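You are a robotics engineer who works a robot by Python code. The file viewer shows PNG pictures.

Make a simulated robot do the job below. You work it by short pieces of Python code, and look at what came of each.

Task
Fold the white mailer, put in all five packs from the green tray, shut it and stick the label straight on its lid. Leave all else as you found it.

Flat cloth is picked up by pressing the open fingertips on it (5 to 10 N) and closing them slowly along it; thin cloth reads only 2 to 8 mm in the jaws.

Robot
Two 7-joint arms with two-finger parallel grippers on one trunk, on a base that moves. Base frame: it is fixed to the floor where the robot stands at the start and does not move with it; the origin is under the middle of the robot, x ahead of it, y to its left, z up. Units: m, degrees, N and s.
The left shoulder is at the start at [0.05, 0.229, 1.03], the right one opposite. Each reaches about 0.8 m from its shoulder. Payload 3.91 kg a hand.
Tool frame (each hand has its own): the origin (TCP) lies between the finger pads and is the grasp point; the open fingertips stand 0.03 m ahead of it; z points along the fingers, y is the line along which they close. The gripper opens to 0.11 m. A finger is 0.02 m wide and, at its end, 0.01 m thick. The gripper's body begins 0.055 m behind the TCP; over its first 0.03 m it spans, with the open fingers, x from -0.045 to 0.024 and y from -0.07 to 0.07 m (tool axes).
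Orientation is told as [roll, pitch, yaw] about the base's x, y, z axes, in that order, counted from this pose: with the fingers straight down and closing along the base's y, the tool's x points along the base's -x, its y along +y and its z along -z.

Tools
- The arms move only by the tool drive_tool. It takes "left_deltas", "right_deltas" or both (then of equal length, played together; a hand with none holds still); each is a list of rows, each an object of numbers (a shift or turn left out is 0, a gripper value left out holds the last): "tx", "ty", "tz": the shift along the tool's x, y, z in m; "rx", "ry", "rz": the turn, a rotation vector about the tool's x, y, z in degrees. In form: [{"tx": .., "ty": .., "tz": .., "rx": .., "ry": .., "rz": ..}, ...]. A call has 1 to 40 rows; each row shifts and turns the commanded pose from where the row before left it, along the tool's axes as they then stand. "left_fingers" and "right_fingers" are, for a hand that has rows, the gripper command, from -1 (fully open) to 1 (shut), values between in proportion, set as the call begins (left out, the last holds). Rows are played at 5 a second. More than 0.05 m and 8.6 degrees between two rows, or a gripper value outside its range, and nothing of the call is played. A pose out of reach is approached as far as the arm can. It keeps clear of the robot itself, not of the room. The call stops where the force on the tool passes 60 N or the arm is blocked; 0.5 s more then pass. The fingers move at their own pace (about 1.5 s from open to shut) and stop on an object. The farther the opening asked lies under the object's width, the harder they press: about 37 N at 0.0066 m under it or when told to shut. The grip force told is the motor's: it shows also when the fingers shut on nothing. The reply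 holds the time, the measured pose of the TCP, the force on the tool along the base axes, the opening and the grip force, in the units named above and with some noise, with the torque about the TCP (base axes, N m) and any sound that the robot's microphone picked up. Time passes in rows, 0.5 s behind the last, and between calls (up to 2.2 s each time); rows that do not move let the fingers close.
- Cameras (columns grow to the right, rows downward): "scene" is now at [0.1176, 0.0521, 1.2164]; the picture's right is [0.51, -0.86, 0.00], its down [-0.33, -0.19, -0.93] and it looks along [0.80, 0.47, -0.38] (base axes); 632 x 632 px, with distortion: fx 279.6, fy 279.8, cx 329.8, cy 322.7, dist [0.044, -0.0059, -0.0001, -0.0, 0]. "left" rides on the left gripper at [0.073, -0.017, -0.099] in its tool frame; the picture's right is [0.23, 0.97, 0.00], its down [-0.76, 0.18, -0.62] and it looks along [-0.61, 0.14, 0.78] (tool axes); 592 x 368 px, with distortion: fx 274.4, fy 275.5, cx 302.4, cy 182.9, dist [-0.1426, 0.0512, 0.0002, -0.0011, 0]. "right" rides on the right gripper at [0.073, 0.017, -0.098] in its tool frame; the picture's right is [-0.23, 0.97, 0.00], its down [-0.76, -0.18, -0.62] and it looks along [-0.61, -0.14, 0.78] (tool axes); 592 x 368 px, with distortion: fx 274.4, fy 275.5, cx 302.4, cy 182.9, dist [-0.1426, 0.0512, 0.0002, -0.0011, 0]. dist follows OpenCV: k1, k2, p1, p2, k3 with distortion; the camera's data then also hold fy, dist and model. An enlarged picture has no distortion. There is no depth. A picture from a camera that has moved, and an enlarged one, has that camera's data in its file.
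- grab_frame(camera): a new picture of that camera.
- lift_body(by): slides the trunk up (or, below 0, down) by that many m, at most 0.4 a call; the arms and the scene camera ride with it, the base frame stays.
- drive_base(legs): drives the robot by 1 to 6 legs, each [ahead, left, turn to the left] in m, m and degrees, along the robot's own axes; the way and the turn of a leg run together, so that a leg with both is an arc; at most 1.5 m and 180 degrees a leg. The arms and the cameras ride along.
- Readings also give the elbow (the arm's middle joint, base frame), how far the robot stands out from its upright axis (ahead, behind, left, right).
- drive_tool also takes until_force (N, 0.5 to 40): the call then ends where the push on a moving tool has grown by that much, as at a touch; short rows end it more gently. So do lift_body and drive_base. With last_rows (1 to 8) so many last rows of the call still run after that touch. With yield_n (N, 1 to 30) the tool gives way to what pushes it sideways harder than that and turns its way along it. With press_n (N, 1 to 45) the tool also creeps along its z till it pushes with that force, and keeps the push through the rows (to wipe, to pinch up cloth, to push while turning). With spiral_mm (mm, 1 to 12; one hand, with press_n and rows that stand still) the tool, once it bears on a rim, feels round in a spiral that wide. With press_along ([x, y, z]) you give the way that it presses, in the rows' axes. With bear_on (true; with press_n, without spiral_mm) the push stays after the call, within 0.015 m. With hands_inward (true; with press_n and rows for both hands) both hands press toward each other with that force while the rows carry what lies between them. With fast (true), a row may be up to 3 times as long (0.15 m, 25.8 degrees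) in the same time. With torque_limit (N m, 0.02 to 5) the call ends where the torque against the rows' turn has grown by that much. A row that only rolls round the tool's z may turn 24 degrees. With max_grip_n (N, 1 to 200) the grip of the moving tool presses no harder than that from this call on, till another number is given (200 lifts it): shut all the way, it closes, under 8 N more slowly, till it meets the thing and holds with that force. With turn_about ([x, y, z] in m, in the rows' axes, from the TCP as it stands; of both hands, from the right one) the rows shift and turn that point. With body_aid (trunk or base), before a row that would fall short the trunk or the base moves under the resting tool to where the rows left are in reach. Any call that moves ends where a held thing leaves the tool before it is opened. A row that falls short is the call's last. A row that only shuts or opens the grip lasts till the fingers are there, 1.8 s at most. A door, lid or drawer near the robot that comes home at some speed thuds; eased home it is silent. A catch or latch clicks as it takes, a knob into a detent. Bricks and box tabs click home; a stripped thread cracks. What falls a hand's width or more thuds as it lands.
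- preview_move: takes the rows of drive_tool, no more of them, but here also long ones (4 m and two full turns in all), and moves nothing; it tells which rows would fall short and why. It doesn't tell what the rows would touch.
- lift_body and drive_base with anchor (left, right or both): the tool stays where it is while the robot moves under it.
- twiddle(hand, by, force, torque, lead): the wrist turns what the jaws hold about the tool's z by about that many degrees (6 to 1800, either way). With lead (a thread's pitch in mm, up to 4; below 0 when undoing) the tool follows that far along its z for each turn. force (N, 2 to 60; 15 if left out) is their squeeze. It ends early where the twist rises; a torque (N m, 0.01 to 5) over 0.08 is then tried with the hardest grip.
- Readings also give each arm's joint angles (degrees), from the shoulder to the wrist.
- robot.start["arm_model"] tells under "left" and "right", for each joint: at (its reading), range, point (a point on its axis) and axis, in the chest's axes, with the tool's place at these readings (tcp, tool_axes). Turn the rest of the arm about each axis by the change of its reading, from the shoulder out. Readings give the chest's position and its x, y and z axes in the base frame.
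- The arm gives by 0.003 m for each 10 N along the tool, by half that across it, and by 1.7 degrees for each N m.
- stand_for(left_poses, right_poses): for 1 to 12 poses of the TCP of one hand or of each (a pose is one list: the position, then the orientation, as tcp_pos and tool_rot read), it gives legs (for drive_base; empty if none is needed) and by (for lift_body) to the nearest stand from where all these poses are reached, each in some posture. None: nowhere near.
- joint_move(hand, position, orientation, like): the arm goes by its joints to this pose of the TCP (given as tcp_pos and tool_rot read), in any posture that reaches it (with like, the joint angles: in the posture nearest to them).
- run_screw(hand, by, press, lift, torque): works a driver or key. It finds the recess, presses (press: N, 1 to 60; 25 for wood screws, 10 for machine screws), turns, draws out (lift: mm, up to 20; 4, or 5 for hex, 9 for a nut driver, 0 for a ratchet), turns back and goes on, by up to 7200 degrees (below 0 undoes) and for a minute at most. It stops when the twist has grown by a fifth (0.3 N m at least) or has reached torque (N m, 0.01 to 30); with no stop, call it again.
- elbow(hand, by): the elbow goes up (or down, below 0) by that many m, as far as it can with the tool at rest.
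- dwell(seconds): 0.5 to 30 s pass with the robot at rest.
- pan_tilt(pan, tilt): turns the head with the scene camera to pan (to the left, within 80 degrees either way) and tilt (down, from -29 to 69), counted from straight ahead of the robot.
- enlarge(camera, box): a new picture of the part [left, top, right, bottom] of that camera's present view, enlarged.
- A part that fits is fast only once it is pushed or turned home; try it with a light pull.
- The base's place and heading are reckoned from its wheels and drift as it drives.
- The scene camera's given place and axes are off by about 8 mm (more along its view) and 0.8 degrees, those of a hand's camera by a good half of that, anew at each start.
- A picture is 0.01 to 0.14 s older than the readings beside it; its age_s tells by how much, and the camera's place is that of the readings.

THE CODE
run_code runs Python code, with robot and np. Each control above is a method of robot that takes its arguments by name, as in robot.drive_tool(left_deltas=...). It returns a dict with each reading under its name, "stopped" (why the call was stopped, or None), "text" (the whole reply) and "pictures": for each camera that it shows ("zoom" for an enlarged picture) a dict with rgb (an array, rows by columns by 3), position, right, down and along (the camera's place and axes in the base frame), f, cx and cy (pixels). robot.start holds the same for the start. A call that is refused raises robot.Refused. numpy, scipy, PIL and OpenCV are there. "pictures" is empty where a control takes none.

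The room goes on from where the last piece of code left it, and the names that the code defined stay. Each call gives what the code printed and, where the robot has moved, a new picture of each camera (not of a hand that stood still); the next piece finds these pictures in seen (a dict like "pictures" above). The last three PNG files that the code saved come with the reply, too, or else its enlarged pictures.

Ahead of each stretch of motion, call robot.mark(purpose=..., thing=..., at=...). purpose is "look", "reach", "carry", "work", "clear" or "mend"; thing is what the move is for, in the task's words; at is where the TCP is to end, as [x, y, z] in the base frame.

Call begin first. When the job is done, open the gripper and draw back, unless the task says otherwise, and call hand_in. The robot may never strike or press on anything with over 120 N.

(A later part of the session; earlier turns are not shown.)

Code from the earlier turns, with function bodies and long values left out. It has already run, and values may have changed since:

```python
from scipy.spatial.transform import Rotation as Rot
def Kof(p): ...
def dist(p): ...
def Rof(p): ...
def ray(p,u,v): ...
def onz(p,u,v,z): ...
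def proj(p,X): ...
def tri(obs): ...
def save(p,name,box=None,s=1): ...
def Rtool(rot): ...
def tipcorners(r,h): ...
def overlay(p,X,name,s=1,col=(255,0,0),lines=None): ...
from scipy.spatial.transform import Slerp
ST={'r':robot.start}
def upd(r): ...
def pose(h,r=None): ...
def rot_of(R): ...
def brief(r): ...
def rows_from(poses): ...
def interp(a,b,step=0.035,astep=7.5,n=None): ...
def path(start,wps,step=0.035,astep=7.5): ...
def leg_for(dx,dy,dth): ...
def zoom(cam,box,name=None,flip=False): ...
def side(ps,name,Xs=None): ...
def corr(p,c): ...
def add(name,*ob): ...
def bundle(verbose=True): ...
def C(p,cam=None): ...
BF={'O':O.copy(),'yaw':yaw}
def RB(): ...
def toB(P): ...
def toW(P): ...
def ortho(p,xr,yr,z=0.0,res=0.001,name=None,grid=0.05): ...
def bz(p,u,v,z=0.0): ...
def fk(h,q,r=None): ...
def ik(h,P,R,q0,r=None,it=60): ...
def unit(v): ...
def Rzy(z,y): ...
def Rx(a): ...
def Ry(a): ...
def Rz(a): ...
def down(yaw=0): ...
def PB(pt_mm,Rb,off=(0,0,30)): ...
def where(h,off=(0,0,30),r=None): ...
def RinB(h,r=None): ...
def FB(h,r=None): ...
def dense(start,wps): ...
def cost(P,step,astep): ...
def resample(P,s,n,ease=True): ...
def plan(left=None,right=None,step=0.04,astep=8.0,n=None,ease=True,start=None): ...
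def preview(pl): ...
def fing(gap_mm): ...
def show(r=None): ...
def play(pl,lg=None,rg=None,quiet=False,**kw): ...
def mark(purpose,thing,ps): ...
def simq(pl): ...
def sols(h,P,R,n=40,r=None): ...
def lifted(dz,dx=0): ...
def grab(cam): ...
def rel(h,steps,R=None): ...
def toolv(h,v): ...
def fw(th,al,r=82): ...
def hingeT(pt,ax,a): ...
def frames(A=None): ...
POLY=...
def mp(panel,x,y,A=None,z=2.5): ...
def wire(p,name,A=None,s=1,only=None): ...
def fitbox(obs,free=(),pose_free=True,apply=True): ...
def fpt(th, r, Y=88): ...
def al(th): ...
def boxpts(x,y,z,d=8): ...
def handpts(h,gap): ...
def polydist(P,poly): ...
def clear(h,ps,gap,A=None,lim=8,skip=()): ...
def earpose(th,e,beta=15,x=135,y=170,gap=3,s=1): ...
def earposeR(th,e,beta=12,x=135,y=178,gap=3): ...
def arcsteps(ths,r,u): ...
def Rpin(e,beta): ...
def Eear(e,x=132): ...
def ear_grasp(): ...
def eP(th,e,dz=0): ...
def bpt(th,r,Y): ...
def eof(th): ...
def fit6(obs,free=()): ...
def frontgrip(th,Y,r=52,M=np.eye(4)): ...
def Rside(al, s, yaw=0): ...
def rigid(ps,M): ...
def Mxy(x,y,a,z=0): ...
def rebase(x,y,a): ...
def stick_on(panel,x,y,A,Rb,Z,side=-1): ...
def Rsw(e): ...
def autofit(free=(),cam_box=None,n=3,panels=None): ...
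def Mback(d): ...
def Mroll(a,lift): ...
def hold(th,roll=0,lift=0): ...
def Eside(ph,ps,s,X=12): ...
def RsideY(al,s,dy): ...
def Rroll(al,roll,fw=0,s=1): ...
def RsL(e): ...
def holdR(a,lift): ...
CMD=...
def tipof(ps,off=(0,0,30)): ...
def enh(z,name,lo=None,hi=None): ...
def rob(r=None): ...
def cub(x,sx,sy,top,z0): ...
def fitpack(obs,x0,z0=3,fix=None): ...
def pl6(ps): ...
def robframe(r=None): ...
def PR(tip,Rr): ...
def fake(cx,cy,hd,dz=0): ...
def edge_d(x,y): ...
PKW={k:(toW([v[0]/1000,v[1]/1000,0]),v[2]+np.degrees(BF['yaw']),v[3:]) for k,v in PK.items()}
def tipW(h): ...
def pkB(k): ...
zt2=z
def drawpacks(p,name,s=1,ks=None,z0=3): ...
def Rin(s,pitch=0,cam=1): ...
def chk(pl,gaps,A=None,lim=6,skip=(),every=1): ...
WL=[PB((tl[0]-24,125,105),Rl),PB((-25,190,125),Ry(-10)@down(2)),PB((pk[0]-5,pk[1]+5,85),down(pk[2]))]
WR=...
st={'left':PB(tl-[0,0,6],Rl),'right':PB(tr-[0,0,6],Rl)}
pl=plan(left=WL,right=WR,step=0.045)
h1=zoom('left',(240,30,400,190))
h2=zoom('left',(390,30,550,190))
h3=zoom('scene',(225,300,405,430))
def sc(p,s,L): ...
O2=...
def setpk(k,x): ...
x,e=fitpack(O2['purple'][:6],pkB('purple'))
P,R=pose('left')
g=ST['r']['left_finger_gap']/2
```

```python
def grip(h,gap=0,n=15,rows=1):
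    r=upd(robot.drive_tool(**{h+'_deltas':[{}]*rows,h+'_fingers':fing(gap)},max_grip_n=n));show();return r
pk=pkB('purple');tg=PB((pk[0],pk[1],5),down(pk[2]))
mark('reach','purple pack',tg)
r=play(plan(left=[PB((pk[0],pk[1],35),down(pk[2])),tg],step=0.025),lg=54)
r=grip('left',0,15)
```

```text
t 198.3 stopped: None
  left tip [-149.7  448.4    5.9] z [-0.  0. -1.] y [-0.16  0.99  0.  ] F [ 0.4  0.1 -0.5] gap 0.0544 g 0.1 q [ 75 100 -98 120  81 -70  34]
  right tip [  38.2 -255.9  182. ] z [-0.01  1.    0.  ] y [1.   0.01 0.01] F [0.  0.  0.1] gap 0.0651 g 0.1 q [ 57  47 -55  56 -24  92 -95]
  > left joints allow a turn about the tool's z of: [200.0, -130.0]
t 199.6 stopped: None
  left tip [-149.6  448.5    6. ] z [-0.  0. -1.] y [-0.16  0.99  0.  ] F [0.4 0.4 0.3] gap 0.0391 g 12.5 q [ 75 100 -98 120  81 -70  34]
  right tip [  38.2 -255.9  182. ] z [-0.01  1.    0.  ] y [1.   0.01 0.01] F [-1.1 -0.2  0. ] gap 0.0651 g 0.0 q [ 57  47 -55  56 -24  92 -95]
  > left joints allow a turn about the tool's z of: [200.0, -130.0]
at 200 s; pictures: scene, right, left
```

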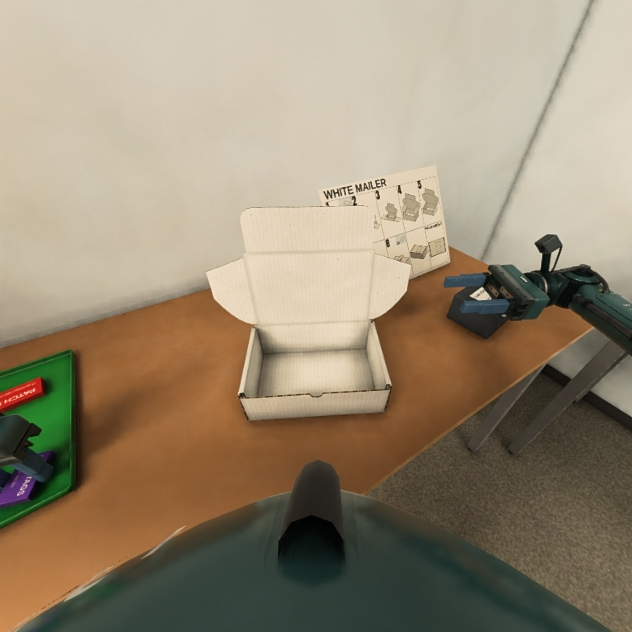

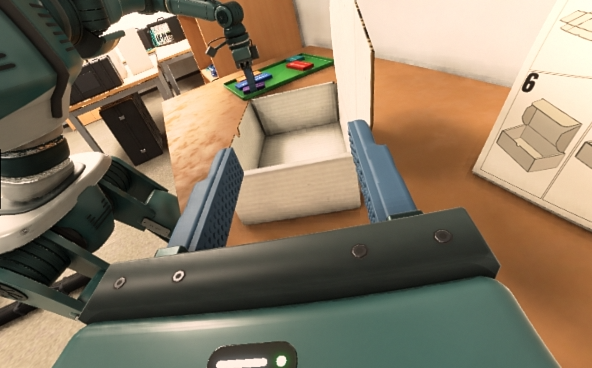

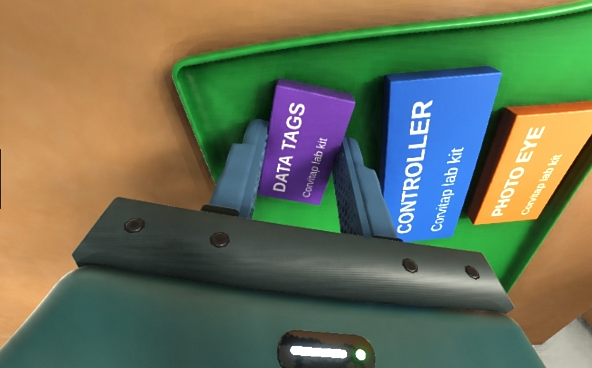

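```python
def curve(pts,rad=45,n=8):
    pts=[np.array(p,float) for p in pts];out=[pts[0]]
    for i in range(1,len(pts)-1):
        a,b,c=pts[i-1:i+2];r_=rad[i-1] if hasattr(rad,'__len__') else rad
        d1=min(r_,np.linalg.norm(b-a)*(0.95 if i==1 else 0.5));d2=min(r_,np.linalg.norm(c-b)*(0.95 if i==len(pts)-2 else 0.5))
        p,q=b-unit(b-a)*d1,b+unit(c-b)*d2
        out+=[(1-t)**2*p+2*t*(1-t)*b+t*t*q for t in np.linspace(0,1,n)]
    out.append(pts[-1]);out=np.array(out);s=np.r_[0,np.cumsum(np.linalg.norm(np.diff(out,axis=0),axis=1)+1e-9)]
    u=np.linspace(0,s[-1],max(4,int(s[-1]/6)));return np.c_[[np.interp(u,s,out[:,i]) for i in range(3)]].T,u
def flow(h,pts,Rend,rad=45,pre=20,post=60,R0_=None,start=None):
    """waypoints for the fingertip through pts (box mm), turning between pre mm after the start and post mm before the end"""
    X,u=curve([where(h) if start is None else start]+list(pts),rad);Ra=RinB(h) if R0_ is None else R0_;rv=Rot.from_matrix(Ra.T@Rend).as_rotvec()
    t=np.clip((u-pre)/max(u[-1]-pre-post,1),0,1)
    return [PB(x,Ra@Rot.from_rotvec(rv*k).as_matrix()) for x,k in zip(X[1:],t[1:])]
def carry(name,xy,z,yaw=0,via=(),step=0.045,gap=50,go=True):
    t=where('left')
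    W=flow('left',[(t[0],t[1],75),*via,(min(xy[0],10)-5,175,118),(xy[0],xy[1],118),(xy[0],xy[1],z+14)],down(yaw),rad=[50]+[80]*len(via)+[60,35],post=190)
    pl=plan(left=W,step=step)
    e=pl['left'][-1];pl['left']+=[PB((xy[0],xy[1],z+5),down(yaw)),PB((xy[0],xy[1],z),down(yaw))]
    chk(pl,{'left':gap},lim=5,skip=('base',))
    if not go: preview(pl);simq(pl);return pl
    mark('carry',name+' pack into the mailer',pl['left'][-1]);return play(pl)
pl=carry('purple',(-29,45),6,go=False)
r=carry('purple',(-29,45),6,gap=40)
```

```text
preview 16 rows: every row is in reach
left 0 [ 72. 101. -95. 120.  81. -69.  34.] err 0.0000 elbow [-410.  548.  337.] wrist [-149.  448.  226.]
left 4 [ 73.  88. -77. 126.  87. -87.  48.] err 0.0000 elbow [-346.  544.  324.] wrist [-111.  356.  309.]
left 8 [ 84.  55. -82. 117.  88. -95.  67.] err 0.0000 elbow [-186.  464.  310.] wrist [-46. 199. 334.]
left 12 [ 89.  27. -93. 102.  89. -87.  79.] err 0.0000 elbow [-103.  336.  323.] wrist [-29.  45. 307.]
left 16 [ 81.  26. -97.  99.  80. -80.  79.] err 0.0000 elbow [-106.  331.  280.] wrist [-29.  45. 226.]
t 203.3 stopped: None
  left tip [-25.9  44.7   3.8] z [ 0. -0. -1.] y [-0.  1. -0.] F [ 0.8  0.2 -0.3] gap 0.0391 g 12.0 q [ 79  25 -95  98  79 -82  78]
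  right tip [  38.1 -256.   182.1] z [-0.01  1.    0.  ] y [1.   0.01 0.01] F [-0.8 -0.1  0.1] gap 0.0651 g 0.0 q [ 57  47 -55  56 -24  92 -95]
  > left joints allow a turn about the tool's z of: [250.0, -110.0]
at 203 s; pictures: scene, left
```

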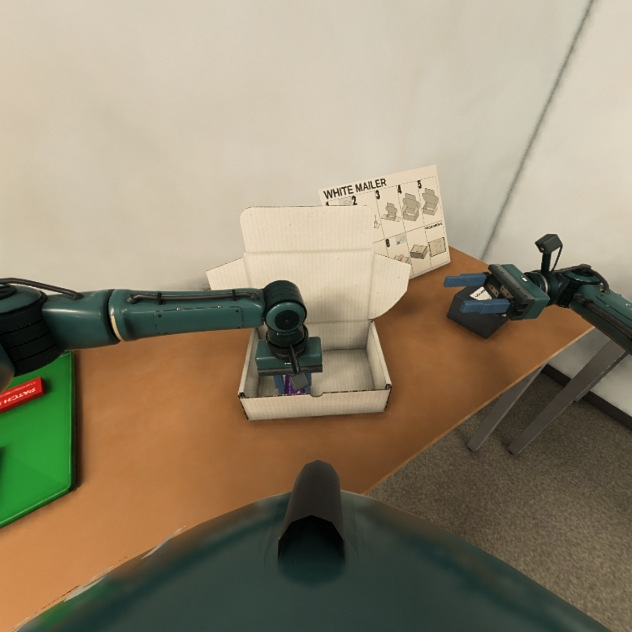

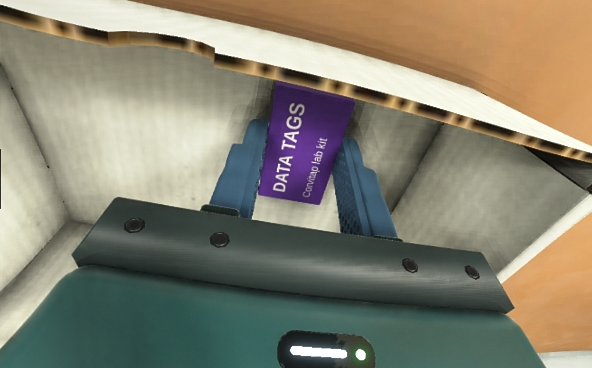

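```python
def fetch(name,tip,Rb,gap,via=(),step=0.045,stop=None,go=True,hi=60):
    t=where('left')
    W=flow('left',[(t[0],t[1],118),(min(t[0],10)-5,175,118),*via,(tip[0],tip[1],(stop or 0)+hi+15 if stop is None else stop+15),(tip[0],tip[1],(stop or tip[2]+16))],Rb,rad=[35,60]+[80]*len(via)+[45],pre=150,post=45 if stop is None else 5)
    pl=plan(left=W,step=step);pl['left']=[pl['left'][0]]+pl['left']
    if stop is None: pl['left']+=[PB((tip[0],tip[1],tip[2]+6),Rb),PB(tip,Rb)]
    chk(pl,{'left':gap},lim=5,skip=('base',))
    if not go: preview(pl);simq(pl);return pl
    mark('reach',name+' pack in the green tray',pl['left'][-1]);return play(pl,lg=gap)
pk=pkB('orange');yw=pk[2]-90;tp=np.r_[pk[:2],5.5]-Rz(yw)@[6,0,0]+[2,0,1]
pl=fetch('orange',tp,down(yw),102,go=False)
r=fetch('orange',tp,down(yw),102)
```

```text
left 0 [-25.9  44.7   3.8] {'f+/table': 4, 'f-/table': 5}
left 1 [-25.9  44.7   3.8] {'f+/table': 4, 'f-/table': 5}
preview 20 rows: every row is in reach
left 0 [ 79.  25. -95.  98.  79. -82.  78.] err 0.0000 elbow [-107.  331.  271.] wrist [-27.  45. 224.]
left 4 [ 92.  29. -91. 103.  91. -89.  78.] err 0.0000 elbow [-108.  349.  335.] wrist [-27.  59. 333.]
left 8 [ 94.  62. -94. 119.  92. -89.  45.] err 0.0000 elbow [-213.  488.  337.] wrist [-53. 234. 332.]
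left 12 [ 87.  94. -89. 123.  89. -88.  -5.] err 0.0000 elbow [-376.  549.  327.] wrist [-115.  400.  315.]
left 16 [ 75. 113. -86. 107.  93. -79. -61.] err 0.0000 elbow [-471.  540.  354.] wrist [-177.  567.  297.]
left 20 [ 65. 110. -93.  99.  94. -63. -70.] err 0.0000 elbow [-452.  544.  361.] wrist [-189.  597.  227.]
left 0 [-25.9  44.7   3.8] {'f+/table': 4, 'f-/table': 5}
left 1 [-25.9  44.7   3.8] {'f+/table': 4, 'f-/table': 5}
t 208.5 stopped: None
  left tip [-188.7  597.4   11.1] z [-0.01 -0.   -1.  ] y [ 0.89  0.46 -0.01] F [ 0.9 -0.1  0. ] gap 0.1017 g 0.1 q [  83  110 -104   99   89  -70  -70]
  right tip [  38.2 -255.8  181.9] z [-0.01  1.    0.  ] y [1.   0.01 0.01] F [ 0.2 -1.4  0.5] gap 0.0651 g 0.1 q [ 57  47 -55  55 -24  92 -95]
  > left joints allow a turn about the tool's z of: [100.0, -240.0]
at 208 s; pictures: scene, left
```

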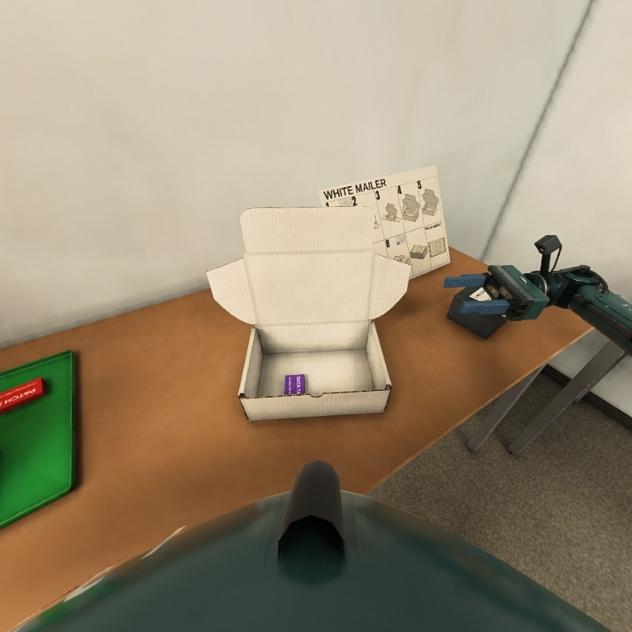

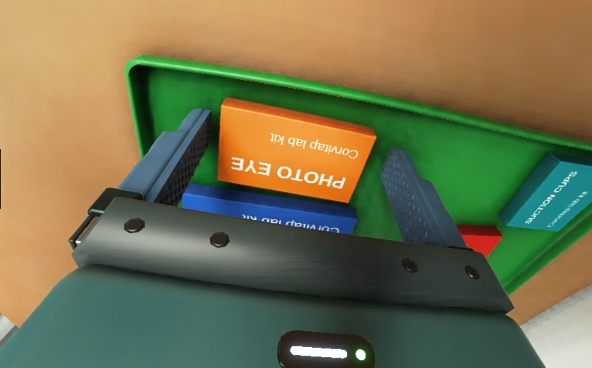

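```python
h4=zoom('left',(470,120,592,260));h4['cam']='left';save(h4,'a.png',s=1.5)
r=upd(robot.drive_tool(left_deltas=rel('left',[(0,0,-5.5),(0,0,0),(0,0,0),(0,0,0)]),left_fingers=1,max_grip_n=15));show()
```

```text
t 209.5 stopped: None
  left tip [-189.4  597.9    3.5] z [-0.  0. -1.] y [ 0.89  0.46 -0.  ] F [0.2 1.  1. ] gap 0.0847 g 9.8 q [  83  110 -104   98   89  -69  -70]
  right tip [  38.2 -255.9  182. ] z [-0.01  1.    0.  ] y [1.   0.01 0.01] F [-0.8 -0.4  0.4] gap 0.0651 g 0.1 q [ 57  47 -55  55 -24  92 -95]
  > left joints allow a turn about the tool's z of: [100.0, -240.0]
at 210 s; pictures: scene, left, a.png
```

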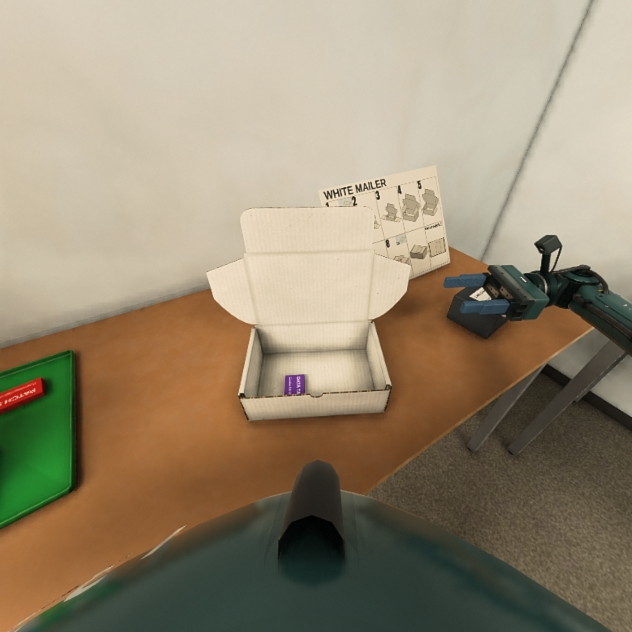

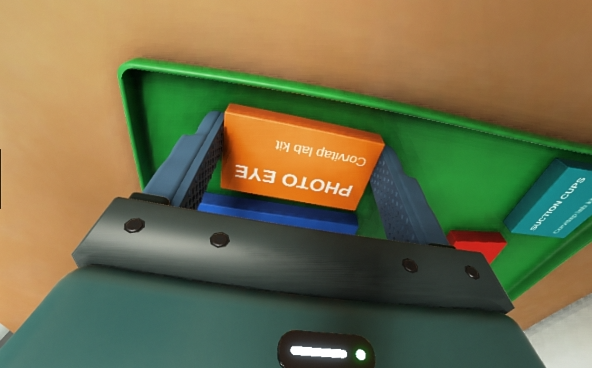

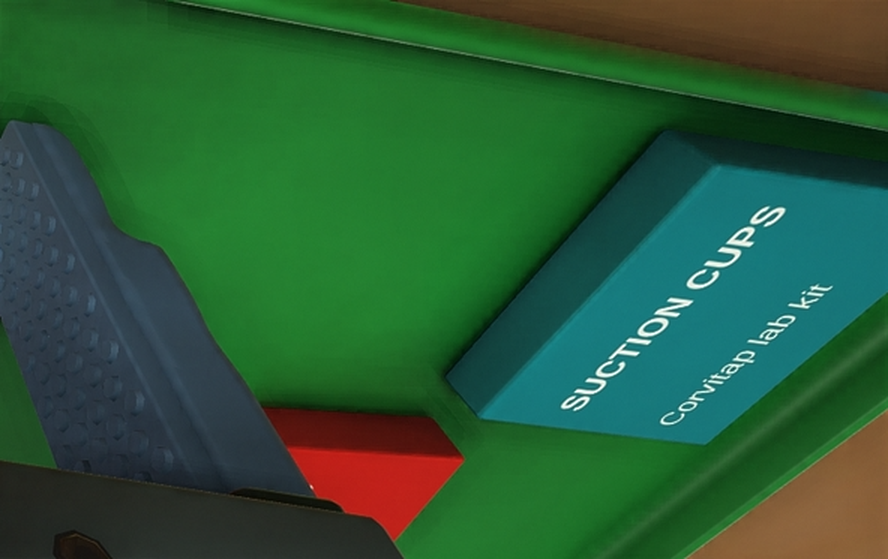

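```python
p=grab('scene')
print([(bz(p,u,v,0.014)*1000).round().tolist() for u,v in[(286,375.5),(304,374.5)]])
r=carry('orange',(34,45),4.5,gap=85)
```

```text
[[8.0, 64.0, 14.0], [7.0, 26.0, 14.0]]
left 0 [-189.4  597.9    3.5] {'f+/table': 4, 'f-/table': 4}
left 20 [34.  45.   4.5] {'f+/table': 5, 'f-/table': 5}
t 214.0 stopped: None
  left tip [30.6 42.   4. ] z [ 0.  0. -1.] y [0. 1. 0.] F [ 0.1 -1.1 -0.3] gap 0.0844 g 13.9 q [ 79  21 -93  83  81 -82  67]
  right tip [  38.4 -255.8  181.9] z [-0.01  1.    0.  ] y [1.   0.01 0.01] F [0.3 0.4 0.7] gap 0.0651 g 0.1 q [ 57  47 -55  56 -24  92 -95]
  > left joints allow a turn about the tool's z of: [240.0, -100.0]
at 214 s; pictures: scene, left
```

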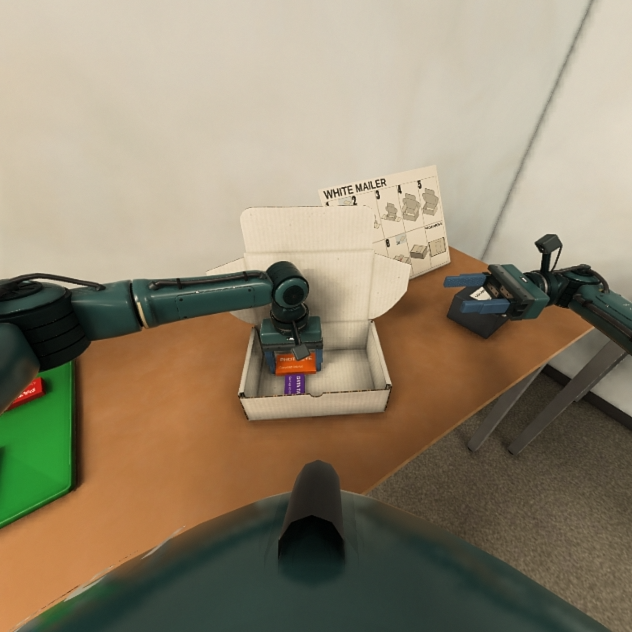

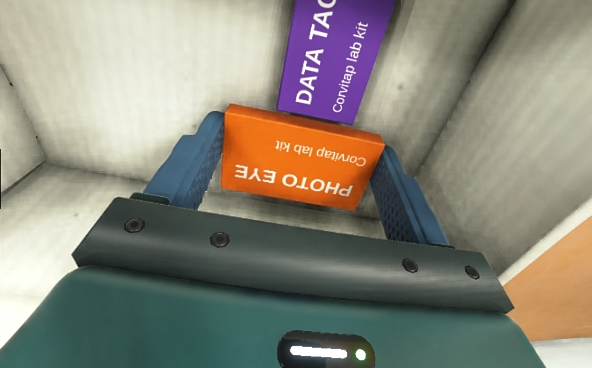

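```python
pk=pkB('blue');tp=np.r_[pk[:2],4.5]
r=fetch('blue',tp,down(pk[2]),92)
```

```text
left 0 [30.6 42.   4. ] {'f+/table': 5, 'f-/table': 4}
left 1 [30.6 42.   4. ] {'f+/table': 5, 'f-/table': 4}
left 19 [-161.8  528.6    4.5] {'f+/table': 5, 'f-/table': 5}
t 218.4 stopped: None
  left tip [-162.5  530.9    5.9] z [ 0. -0. -1.] y [-0.48  0.88 -0.  ] F [ 0.7  0.4 -0.2] gap 0.0918 g 0.0 q [  80  106 -102  108   86  -69   36]
  right tip [  38.4 -255.7  181.8] z [-0.01  1.    0.  ] y [1.   0.01 0.01] F [-0.2 -0.9  0. ] gap 0.0651 g 0.0 q [ 57  47 -55  55 -24  92 -95]
  > left joints allow a turn about the tool's z of: [200.0, -130.0]
at 218 s; pictures: scene, left
```

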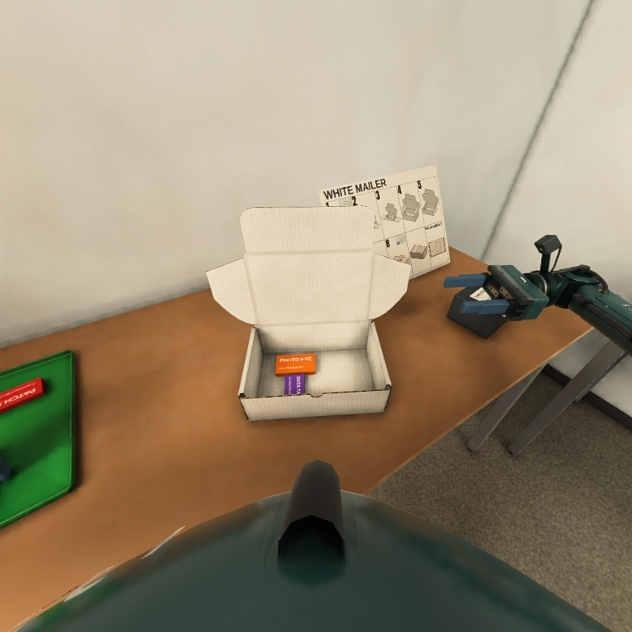

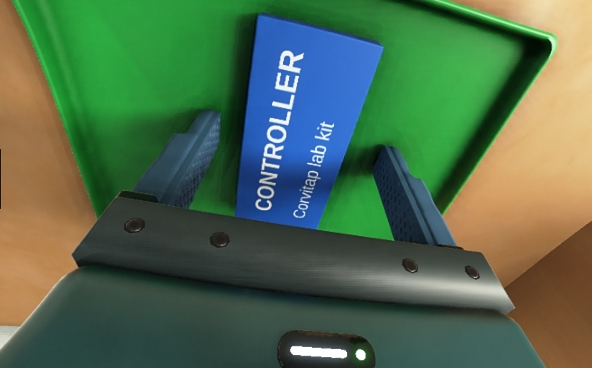

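```python
r=grip('left',0,15)
print(bz(grab('scene'),316.5,372,0.003)*1000)
if 0.050<r['left_finger_gap']<0.060:
    r=carry('blue',(8,-46),5.5,gap=56)
```

```text
t 220.8 stopped: None
  left tip [-162.9  531.     5.6] z [ 0. -0. -1.] y [-0.48  0.88 -0.  ] F [ 0.7 -0.1  0. ] gap 0.0556 g 12.4 q [  80  106 -102  108   86  -69   36]
  right tip [  38.4 -255.7  181.9] z [-0.01  1.    0.  ] y [1.   0.01 0.01] F [ 0.9 -0.2  0.2] gap 0.0651 g 0.2 q [ 57  47 -55  55 -24  92 -95]
  > left joints allow a turn about the tool's z of: [200.0, -130.0]
[20.0027  0.1711  3.    ]
t 225.2 stopped: None
  left tip [ 10.5 -47.    4.2] z [-0.    0.01 -1.  ] y [-0.    1.    0.01] F [0.  1.  2.2] gap 0.0556 g 12.5 q [ 80   7 -95  74  82 -82  73]
  right tip [  38.2 -255.6  182.1] z [-0.01  1.    0.  ] y [1.   0.01 0.01] F [ 0.2 -0.1  0.5] gap 0.0651 g 0.2 q [ 57  47 -55  56 -24  92 -95]
  > left joints allow a turn about the tool's z of: [240.0, -100.0]
at 225 s; pictures: scene, left
```

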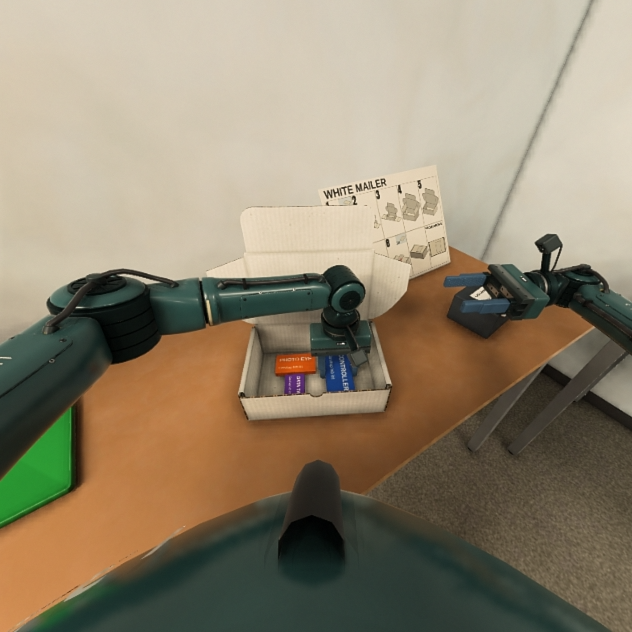

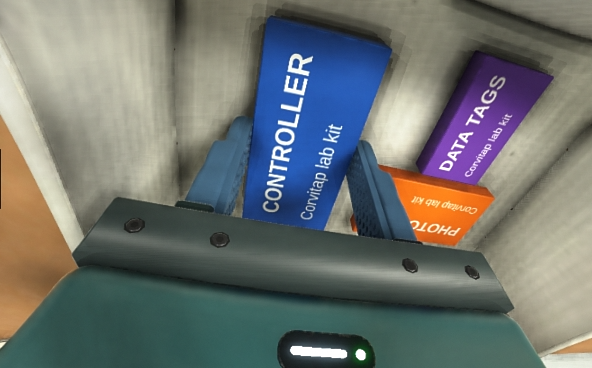

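```python
ob=sc(zt2,1.3,[(163,153,1,1,1),(167,208,1,-1,1),(179,166,1,1,0),(183,221,1,-1,0)])+sc(h4,1.5,[(463,460,-1,1,1),(429,417,-1,1,0)])
x0=pkB('red');x0[3:]=[110,44,11];x,e=fitpack(ob,x0,fix=0.5);print(x0.round(1),x.round(1),e);setpk('red',x)
ob=sc(h4,1.5,[(720,165,-1,-1,1),(478,418,1,-1,1),(706,443,1,1,1),(667,129,-1,-1,0),(446,376,1,-1,0)])
x0=pkB('teal');x0[3:]=[60,50,11];x,e=fitpack(ob,x0,fix=0.5);print(x0.round(1),x.round(1),e);setpk('teal',x)
pk=pkB('red');tp=np.r_[pk[:2],6]
pl=fetch('red',tp,down(pk[2]),64,go=False)
```

```text
[ -3.  582.2 -55.2 110.   44.   11. ] [ -2.5 583.5 -56.4 109.2  42.   11.4] 0.3556408634301079
[-20.1 684.9 -60.4  60.   50.   11. ] [-18.2 686.7 -59.1  59.7  50.   10.9] 0.16335970796950214
left 0 [ 10.5 -47.    4.2] {'f+/table': 5, 'f-/table': 5, 'body/tR': 4, 'body/iR': 4}
left 1 [ 10.5 -47.    4.2] {'f+/table': 5, 'f-/table': 5, 'body/tR': 4, 'body/iR': 4}
preview 22 rows: every row is in reach
left 0 [ 80.   7. -94.  74.  81. -82.  73.] err 0.0000 elbow [-93. 230. 269.] wrist [ 11. -48. 224.]
left 4 [ 91.  10. -90.  80.  91. -90.  75.] err 0.0000 elbow [-88. 246. 331.] wrist [ 11. -38. 330.]
left 8 [ 95.  39. -94. 101.  93. -88.  54.] err 0.0000 elbow [-133.  397.  346.] wrist [  6. 131. 338.]
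left 12 [ 93.  64. -94. 104.  91. -88.  15.] err 0.0000 elbow [-226.  496.  334.] wrist [  3. 301. 325.]
left 16 [ 87.  79. -90.  89.  89. -87. -31.] err 0.0000 elbow [-295.  531.  323.] wrist [ -0. 470. 307.]
left 20 [ 75.  78. -87.  66.  92. -78. -63.] err 0.0000 elbow [-291.  529.  305.] wrist [ -3. 583. 242.]
left 22 [ 71.  77. -85.  65.  92. -76. -64.] err 0.0000 elbow [-289.  527.  299.] wrist [ -3. 583. 226.]
at 225 s; pictures: scene
```

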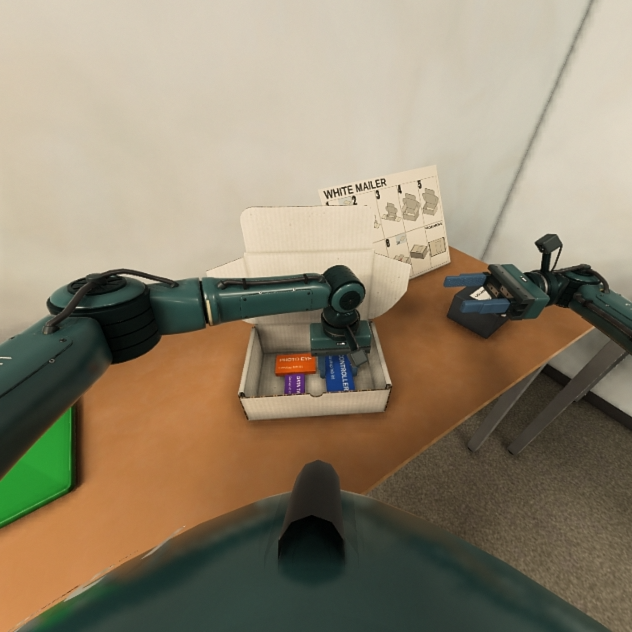

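```python
r=fetch('red',tp,down(pk[2]),64)
```

```text
left 0 [ 10.5 -47.    4.2] {'f+/table': 5, 'f-/table': 5, 'body/tR': 4, 'body/iR': 4}
left 1 [ 10.5 -47.    4.2] {'f+/table': 5, 'f-/table': 5, 'body/tR': 4, 'body/iR': 4}
t 230.3 stopped: None
  left tip [ -0.1 582.4   3.7] z [ 0. -0. -1.] y [ 0.83  0.55 -0.  ] F [-0.3  0.1  1.8] gap 0.0641 g 0.1 q [ 78  76 -94  65  95 -74 -64]
  right tip [  38.1 -255.9  182.1] z [-0.01  1.    0.  ] y [1.   0.01 0.01] F [ 0.5 -1.2 -0.9] gap 0.0651 g 0.1 q [ 57  47 -55  56 -24  92 -95]
  > left joints allow a turn about the tool's z of: [100.0, -230.0]
at 230 s; pictures: scene, left
```

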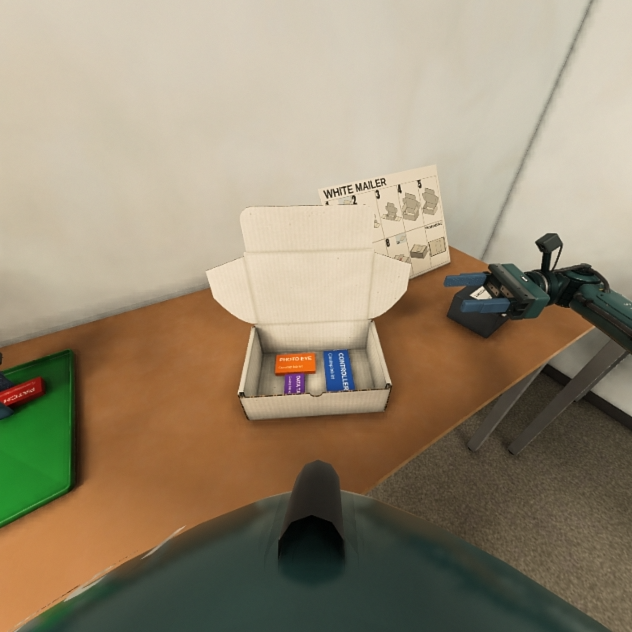

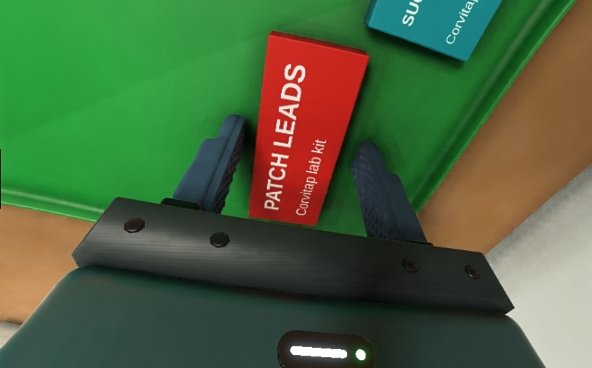

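```python
h5=zoom('left',(350,0,590,150));h5['cam']='left';save(h5,'a.png',s=1.5)
r=grip('left',0,15)
if 0.038<r['left_finger_gap']<0.048:
    r=carry('red',(10,-47),15.5,gap=44)
```

```text
t 231.6 stopped: None
  left tip [  0.2 582.4   3.8] z [ 0. -0. -1.] y [0.83 0.55 0.  ] F [0.1 0.2 1.9] gap 0.0443 g 13.3 q [ 78  76 -94  65  94 -74 -64]
  right tip [  38.2 -255.8  182. ] z [-0.01  1.    0.  ] y [1.   0.01 0.01] F [0.2 0.2 0.4] gap 0.0651 g 0.0 q [ 57  47 -55  56 -24  92 -95]
  > left joints allow a turn about the tool's z of: [100.0, -230.0]
left 0 [  0.2 582.4   3.8] {'f+/table': 5, 'f-/table': 4}
t 235.9 stopped: None
  left tip [ 10.5 -47.1  16.3] z [-0.   -0.01 -1.  ] y [-0.    1.   -0.01] F [ 0.4 -0.3 -0.5] gap 0.0443 g 13.1 q [ 81   7 -94  76  83 -82  74]
  right tip [  38.5 -255.9  182. ] z [-0.01  1.    0.  ] y [1.   0.01 0.01] F [-0.2  0.2  0.3] gap 0.0651 g 0.1 q [ 57  47 -55  56 -24  92 -95]
  > left joints allow a turn about the tool's z of: [240.0, -100.0]
at 236 s; pictures: scene, left, a.png
```

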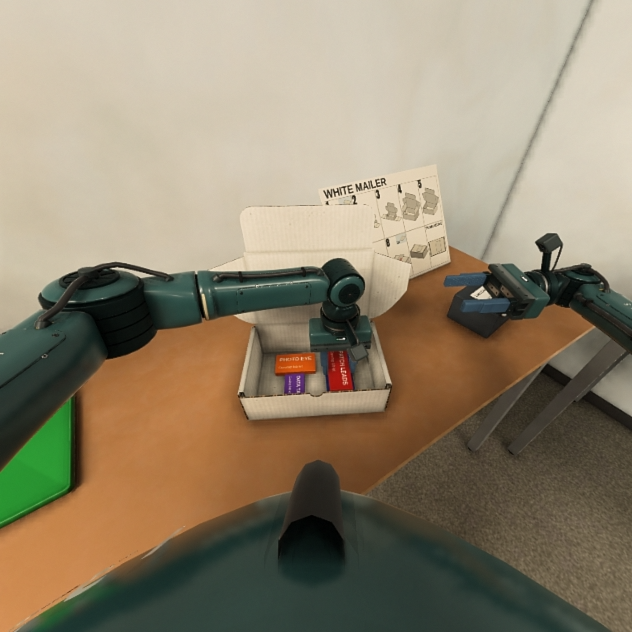

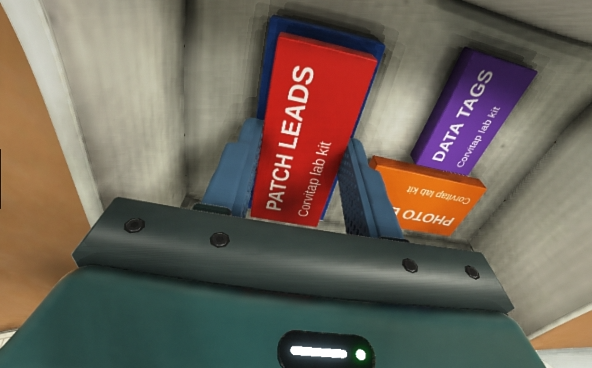

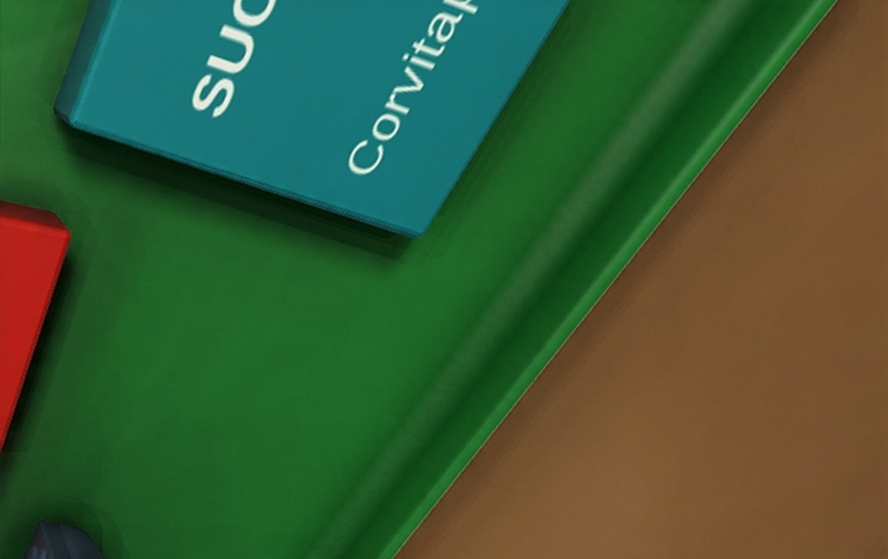

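```python
ob2=ob+sc(h5,1.5,[(72,128,1,-1,1),(420,237,1,1,1),(54,110,1,-1,0)])
x0=pkB('teal');x0[3:]=[60,50,11];x,e=fitpack(ob2,x0,fix=0.5);print(x.round(1),e);setpk('teal',x)
def inpk(P,k):
    x=pkB(k);return (Rz(-x[2])@(P*1000-[x[0],x[1],0])).round(1)
for nm,zz,pts in[('rim outer top',0.014,[(836,0),(610,290),(396,558)]),('rim inner top',0.015,[(815,0),(590,290),(376,558)]),('fillet mid',0.005,[(725,0),(505,290),(315,550)]),('fillet start',0.003,[(690,10),(475,290)])]:
    print(nm,[inpk(bz(h5,u/1.5,v/1.5,zz),'teal').tolist() for u,v in pts])
```

```text
[-18.3 686.7 -59.   59.9  49.9  11. ] 0.23777733702213336
rim outer top [[-4.4, 54.7, 14.0], [28.9, 54.4, 14.0], [73.7, 53.2, 14.0]]
rim inner top [[-3.6, 51.5, 15.0], [29.5, 50.9, 15.0], [74.2, 49.2, 15.0]]
fillet mid [[-2.6, 49.4, 5.0], [33.4, 47.4, 5.0], [79.7, 46.0, 5.0]]
fillet start [[-1.0, 47.5, 3.0], [34.8, 44.6, 3.0]]
at 236 s; pictures: none, as the robot has not moved
```

```python
pk=pkB('teal');tp=np.r_[pk[:2],7.5]
pl=fetch('teal',tp,down(pk[2]),60,go=False)
r=fetch('teal',tp,down(pk[2]),60)
```

```text
preview 24 rows: every row is in reach
left 0 [ 81.   7. -94.  75.  83. -83.  74.] err 0.0000 elbow [-92. 234. 276.] wrist [ 11. -46. 236.]
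left 4 [ 92.  12. -90.  82.  92. -90.  75.] err 0.0000 elbow [-89. 259. 335.] wrist [ 11. -25. 336.]
left 8 [ 95.  41. -94. 102.  94. -88.  53.] err 0.0000 elbow [-139.  409.  345.] wrist [  6. 146. 338.]
left 12 [ 93.  67. -94. 104.  91. -89.  16.] err 0.0000 elbow [-236.  503.  332.] wrist [ -1. 316. 326.]
left 16 [ 88.  81. -90.  89.  90. -88. -29.] err 0.0000 elbow [-305.  535.  323.] wrist [ -9. 486. 312.]
left 20 [ 82.  77. -85.  52.  91. -86. -78.] err 0.0000 elbow [-289.  529.  315.] wrist [-17. 656. 296.]
left 24 [ 69.  69. -79.  34.  94. -79. -91.] err 0.0000 elbow [-256.  512.  284.] wrist [-18. 687. 228.]
t 241.3 stopped: None
  left tip [-20.2 688.8   8.8] z [ 0.  0. -1.] y [0.85 0.52 0.  ] F [-0.5  0.1  0.2] gap 0.06 g 0.1 q [ 70  69 -82  33  96 -78 -92]
  right tip [  38.4 -255.7  182. ] z [-0.01  1.    0.  ] y [1.   0.01 0.01] F [0.3 0.4 0. ] gap 0.0651 g 0.0 q [ 57  46 -55  55 -24  92 -96]
  > left joints allow a turn about the tool's z of: [80.0, -260.0]
at 241 s; pictures: scene, left
```

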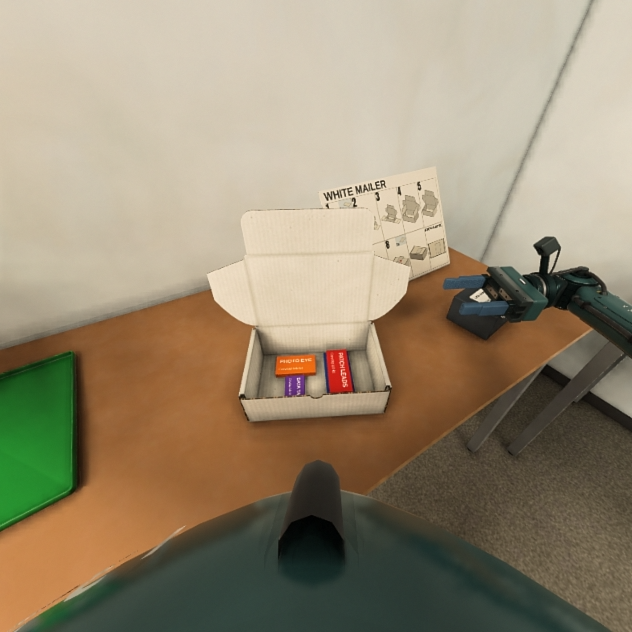

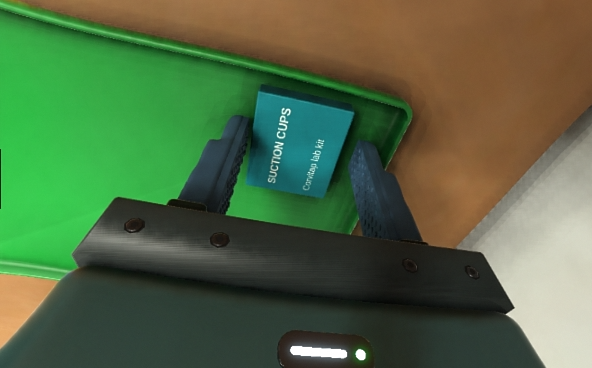

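```python
r=upd(robot.drive_tool(left_deltas=rel('left',[(0,0,-3.3),(0,0,0),(0,0,0),(0,0,0)]),left_fingers=1,max_grip_n=15));show()
zg=where('left')[2]
if 0.046<r['left_finger_gap']<0.053:
    r=carry('teal',(28,43),zg+11.5,gap=50)
```

```text
t 242.3 stopped: None
  left tip [-18.7 687.2   5.5] z [ 0.  0. -1.] y [0.86 0.52 0.  ] F [ 0.4 -0.4  0.1] gap 0.0491 g 12.0 q [ 69  69 -82  32  96 -78 -92]
  right tip [  38.3 -255.7  181.9] z [-0.01  1.    0.  ] y [1.   0.01 0.01] F [0.2 0.1 1.3] gap 0.0651 g 0.1 q [ 57  46 -55  55 -24  92 -96]
  > left joints allow a turn about the tool's z of: [80.0, -260.0]
t 246.9 stopped: None
  left tip [27.5 42.5 17.2] z [-0. -0. -1.] y [-0.  1.  0.] F [ 0.8  0.4 -0.5] gap 0.049 g 12.0 q [ 76  22 -88  85  77 -86  68]
  right tip [  38.3 -255.7  182.1] z [-0.01  1.    0.  ] y [1.   0.01 0.01] F [ 0.4  0.1 -0.9] gap 0.0651 g 0.0 q [ 57  46 -55  55 -24  92 -96]
  > left joints allow a turn about the tool's z of: [240.0, -120.0]
at 247 s; pictures: scene, left
```

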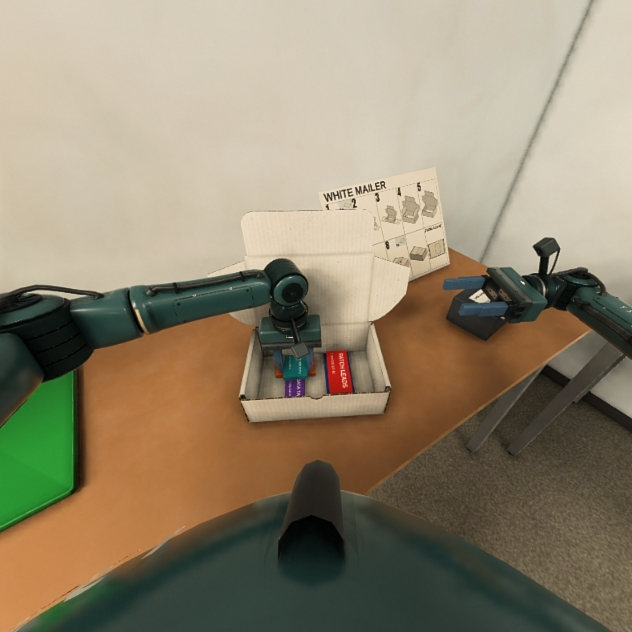

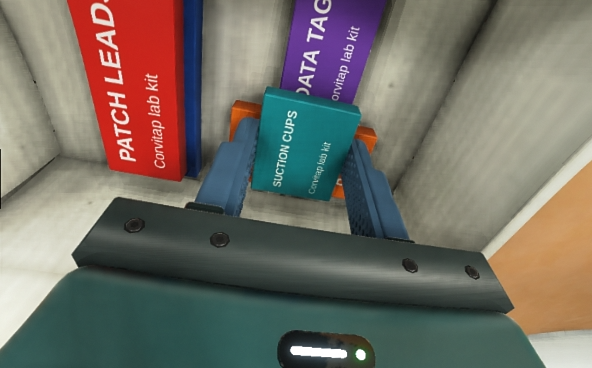

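```python
g1=zoom('scene',(195,195,425,425));g1['cam']='scene';wire(g1,'a.png',s=1.5)
g2=zoom('right',(200,0,440,230));g2['cam']='right';wire(g2,'b.png',s=1.5)
print(ST['r']['chest position'])
```

```text
[0.1689, 0.6281, 1.134]
at 247 s; pictures: a.png, b.png
```

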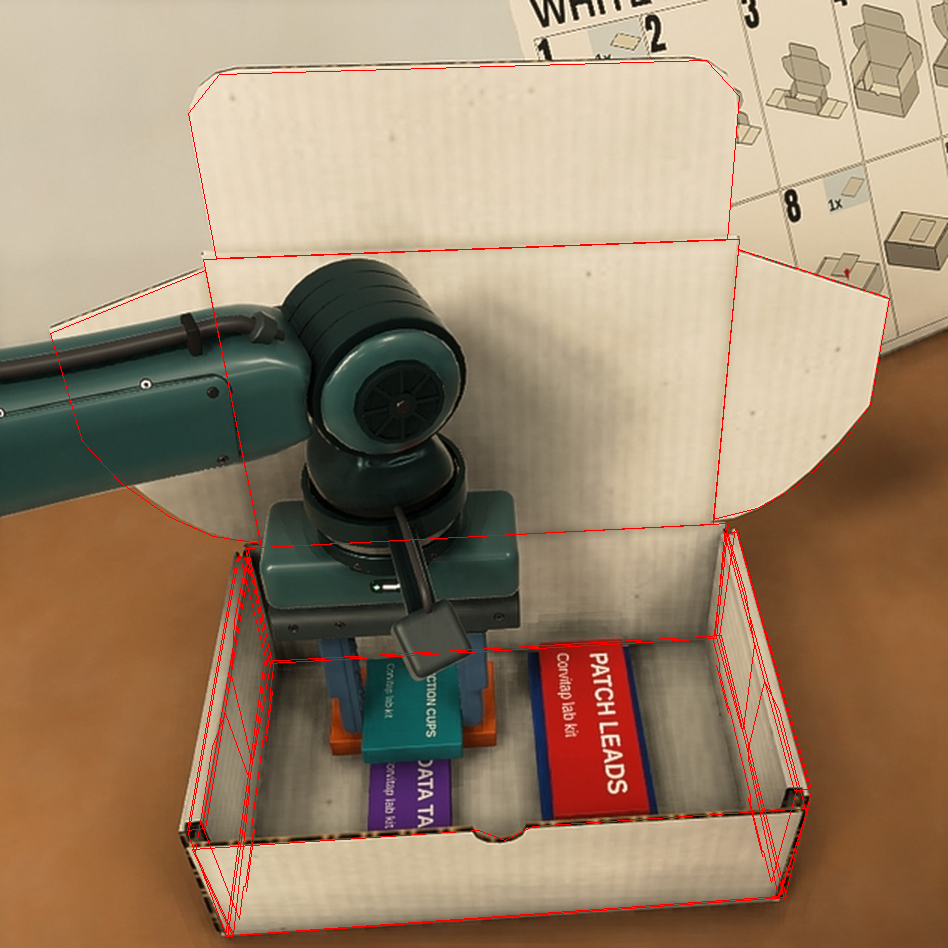

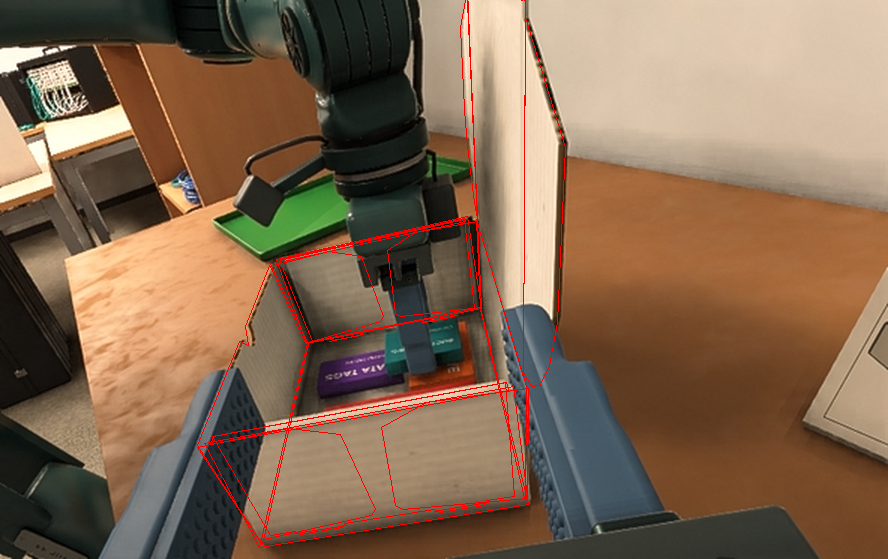

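```python
def Lp(x,y,z,Rl,A=None,panel='lid'):
    T=frames(A)[panel];return PB((T@[x,y,z,1])[:3],T[:3,:3]@Rl)
def Rlid(s,pitch=0,cam=1,yaw=0):
    """in flat lid axes: x along the lid, z to the inside. pitch: toward the hinge; yaw: tips toward the back of the lid"""
    p,w=np.radians([pitch,yaw]);z=np.array([-np.sin(p),-s*np.cos(p),0]);x=cam*np.array([np.cos(p),-s*np.sin(p),0])
    R=np.c_[x,np.cross(z,x),z];return Rx(s*yaw)@R
def need(h,ps,gap,panel,A,lo,hi=181):
    P,R=ps;X=np.concatenate([v for k,v in handpts(h,gap).items() if k[0]=='f'])@(RB().T@R).T+toB(P)*1000
    for a in np.arange(lo,hi,1.0):
        Ti=np.linalg.inv(frames({**A,panel:a})[panel])
        if polydist(X@Ti[:3,:3].T+Ti[:3,3],POLY[panel]).min()>2.0: return a
    return hi
def slerpR(Ra,Rb,t): return Ra@Rot.from_rotvec(Rot.from_matrix(Ra.T@Rb).as_rotvec()*t).as_matrix()
def flow2(h,keys,rad=30,start=None):
    """keys: world poses; rounds the tip path, interpolates the orientation between the keys"""
    keys=[start or pose(h)]+list(keys);T=[toB(p+R@[0,0,.03])*1000 for p,R in keys];X,u=curve(T,rad)
    s=np.r_[0,np.cumsum([np.linalg.norm(b-a)+1e-6 for a,b in zip(T[:-1],T[1:])])];s=s/s[-1]*u[-1]
    sl=Slerp(s,Rot.from_matrix([k[1] for k in keys]))
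    return [PB(x,RB().T@sl(min(k,s[-1])).as_matrix()) for x,k in zip(X[1:],u[1:])]
RL=Rlid(1,35,-1);pinL=Lp(362,72,1.5,RL);preL=Lp(398,124,1.5,RL)
t=where('left');Rw=RB().T@pinL[1];print(Rw.round(2))
KL=[PB((t[0]-8,t[1],110),down(0)),PB((5,105,255),slerpR(down(0),Rw,0.7)),Lp(402,132,45,RL),preL,pinL]
WL=flow2('left',KL,rad=[40,60,20,15])
RR=lambda yaw: Rlid(-1,0,1,yaw)
print((frames()['lid'][:3,:3]@RR(20)).round(2))
KR=[Lp(272,-222,10,RR(18)),Lp(272,-208,-52,RR(20)),Lp(272,-176,-58,RR(20))]
WR=flow2('right',KR,rad=[30,15])
pl=plan(left=WL,right=WR,step=0.04);pl={h:[P[0]]+P for h,P in pl.items()}
chk(pl,{'left':60,'right':56},skip=('base',),lim=8);preview(pl);simq(pl)
```

```text
[[-0.08  1.   -0.06]
 [ 0.57 -0.   -0.82]
 [-0.82 -0.1  -0.57]]
[[ 0.1   0.94  0.34]
 [ 0.   -0.34  0.94]
 [ 1.   -0.09 -0.03]]
right 15 [ 136.1 -212.   187.1] {'f-/dR': 7}
right 20 [ 159.6 -176.   184.8] {'f-/dR': 8}
preview 20 rows: every row is in reach
left 0 [ 77.  22. -89.  84.  78. -85.  67.] err 0.0000 elbow [-105.  311.  266.] wrist [ 28.  43. 237.]
left 4 [ 89.  25. -88.  91.  88. -90.  69.] err 0.0000 elbow [-102.  327.  327.] wrist [ 16.  51. 331.]
left 8 [ 91.  41. -83. 107.  91. -78.  44.] err 0.0000 elbow [-139.  408.  341.] wrist [-20. 136. 381.]
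left 12 [ 86.  54. -71. 109. 104. -70.   7.] err 0.0000 elbow [-184.  462.  328.] wrist [-20. 224. 411.]
left 16 [ 81.  50. -56.  87. 122. -81. -37.] err 0.0000 elbow [-171.  448.  312.] wrist [ 55. 299. 441.]
left 20 [ 79.  35. -54.  69. 116. -83. -48.] err 0.0000 elbow [-126.  381.  293.] wrist [121. 252. 406.]
right 0 [ 57.  46. -56.  54. -23.  93. -96.] err 0.0000 elbow [-257. -445.  220.] wrist [  40. -476.  182.]
right 4 [ 57.  48. -57.  58. -22.  85. -94.] err 0.0000 elbow [-263. -451.  221.] wrist [  35. -466.  186.]
right 8 [ 55.  49. -56.  65. -22.  72. -90.] err 0.0000 elbow [-272. -456.  220.] wrist [  28. -448.  192.]
right 12 [ 56.  47. -56.  66. -24.  64. -87.] err 0.0000 elbow [-263. -449.  218.] wrist [  36. -428.  196.]
right 16 [ 60.  39. -56.  54. -27.  66. -87.] err 0.0000 elbow [-228. -418.  218.] wrist [  72. -415.  193.]
right 20 [ 61.  35. -56.  53. -29.  63. -87.] err 0.0000 elbow [-215. -401.  215.] wrist [  85. -383.  192.]
at 247 s; pictures: scene
```

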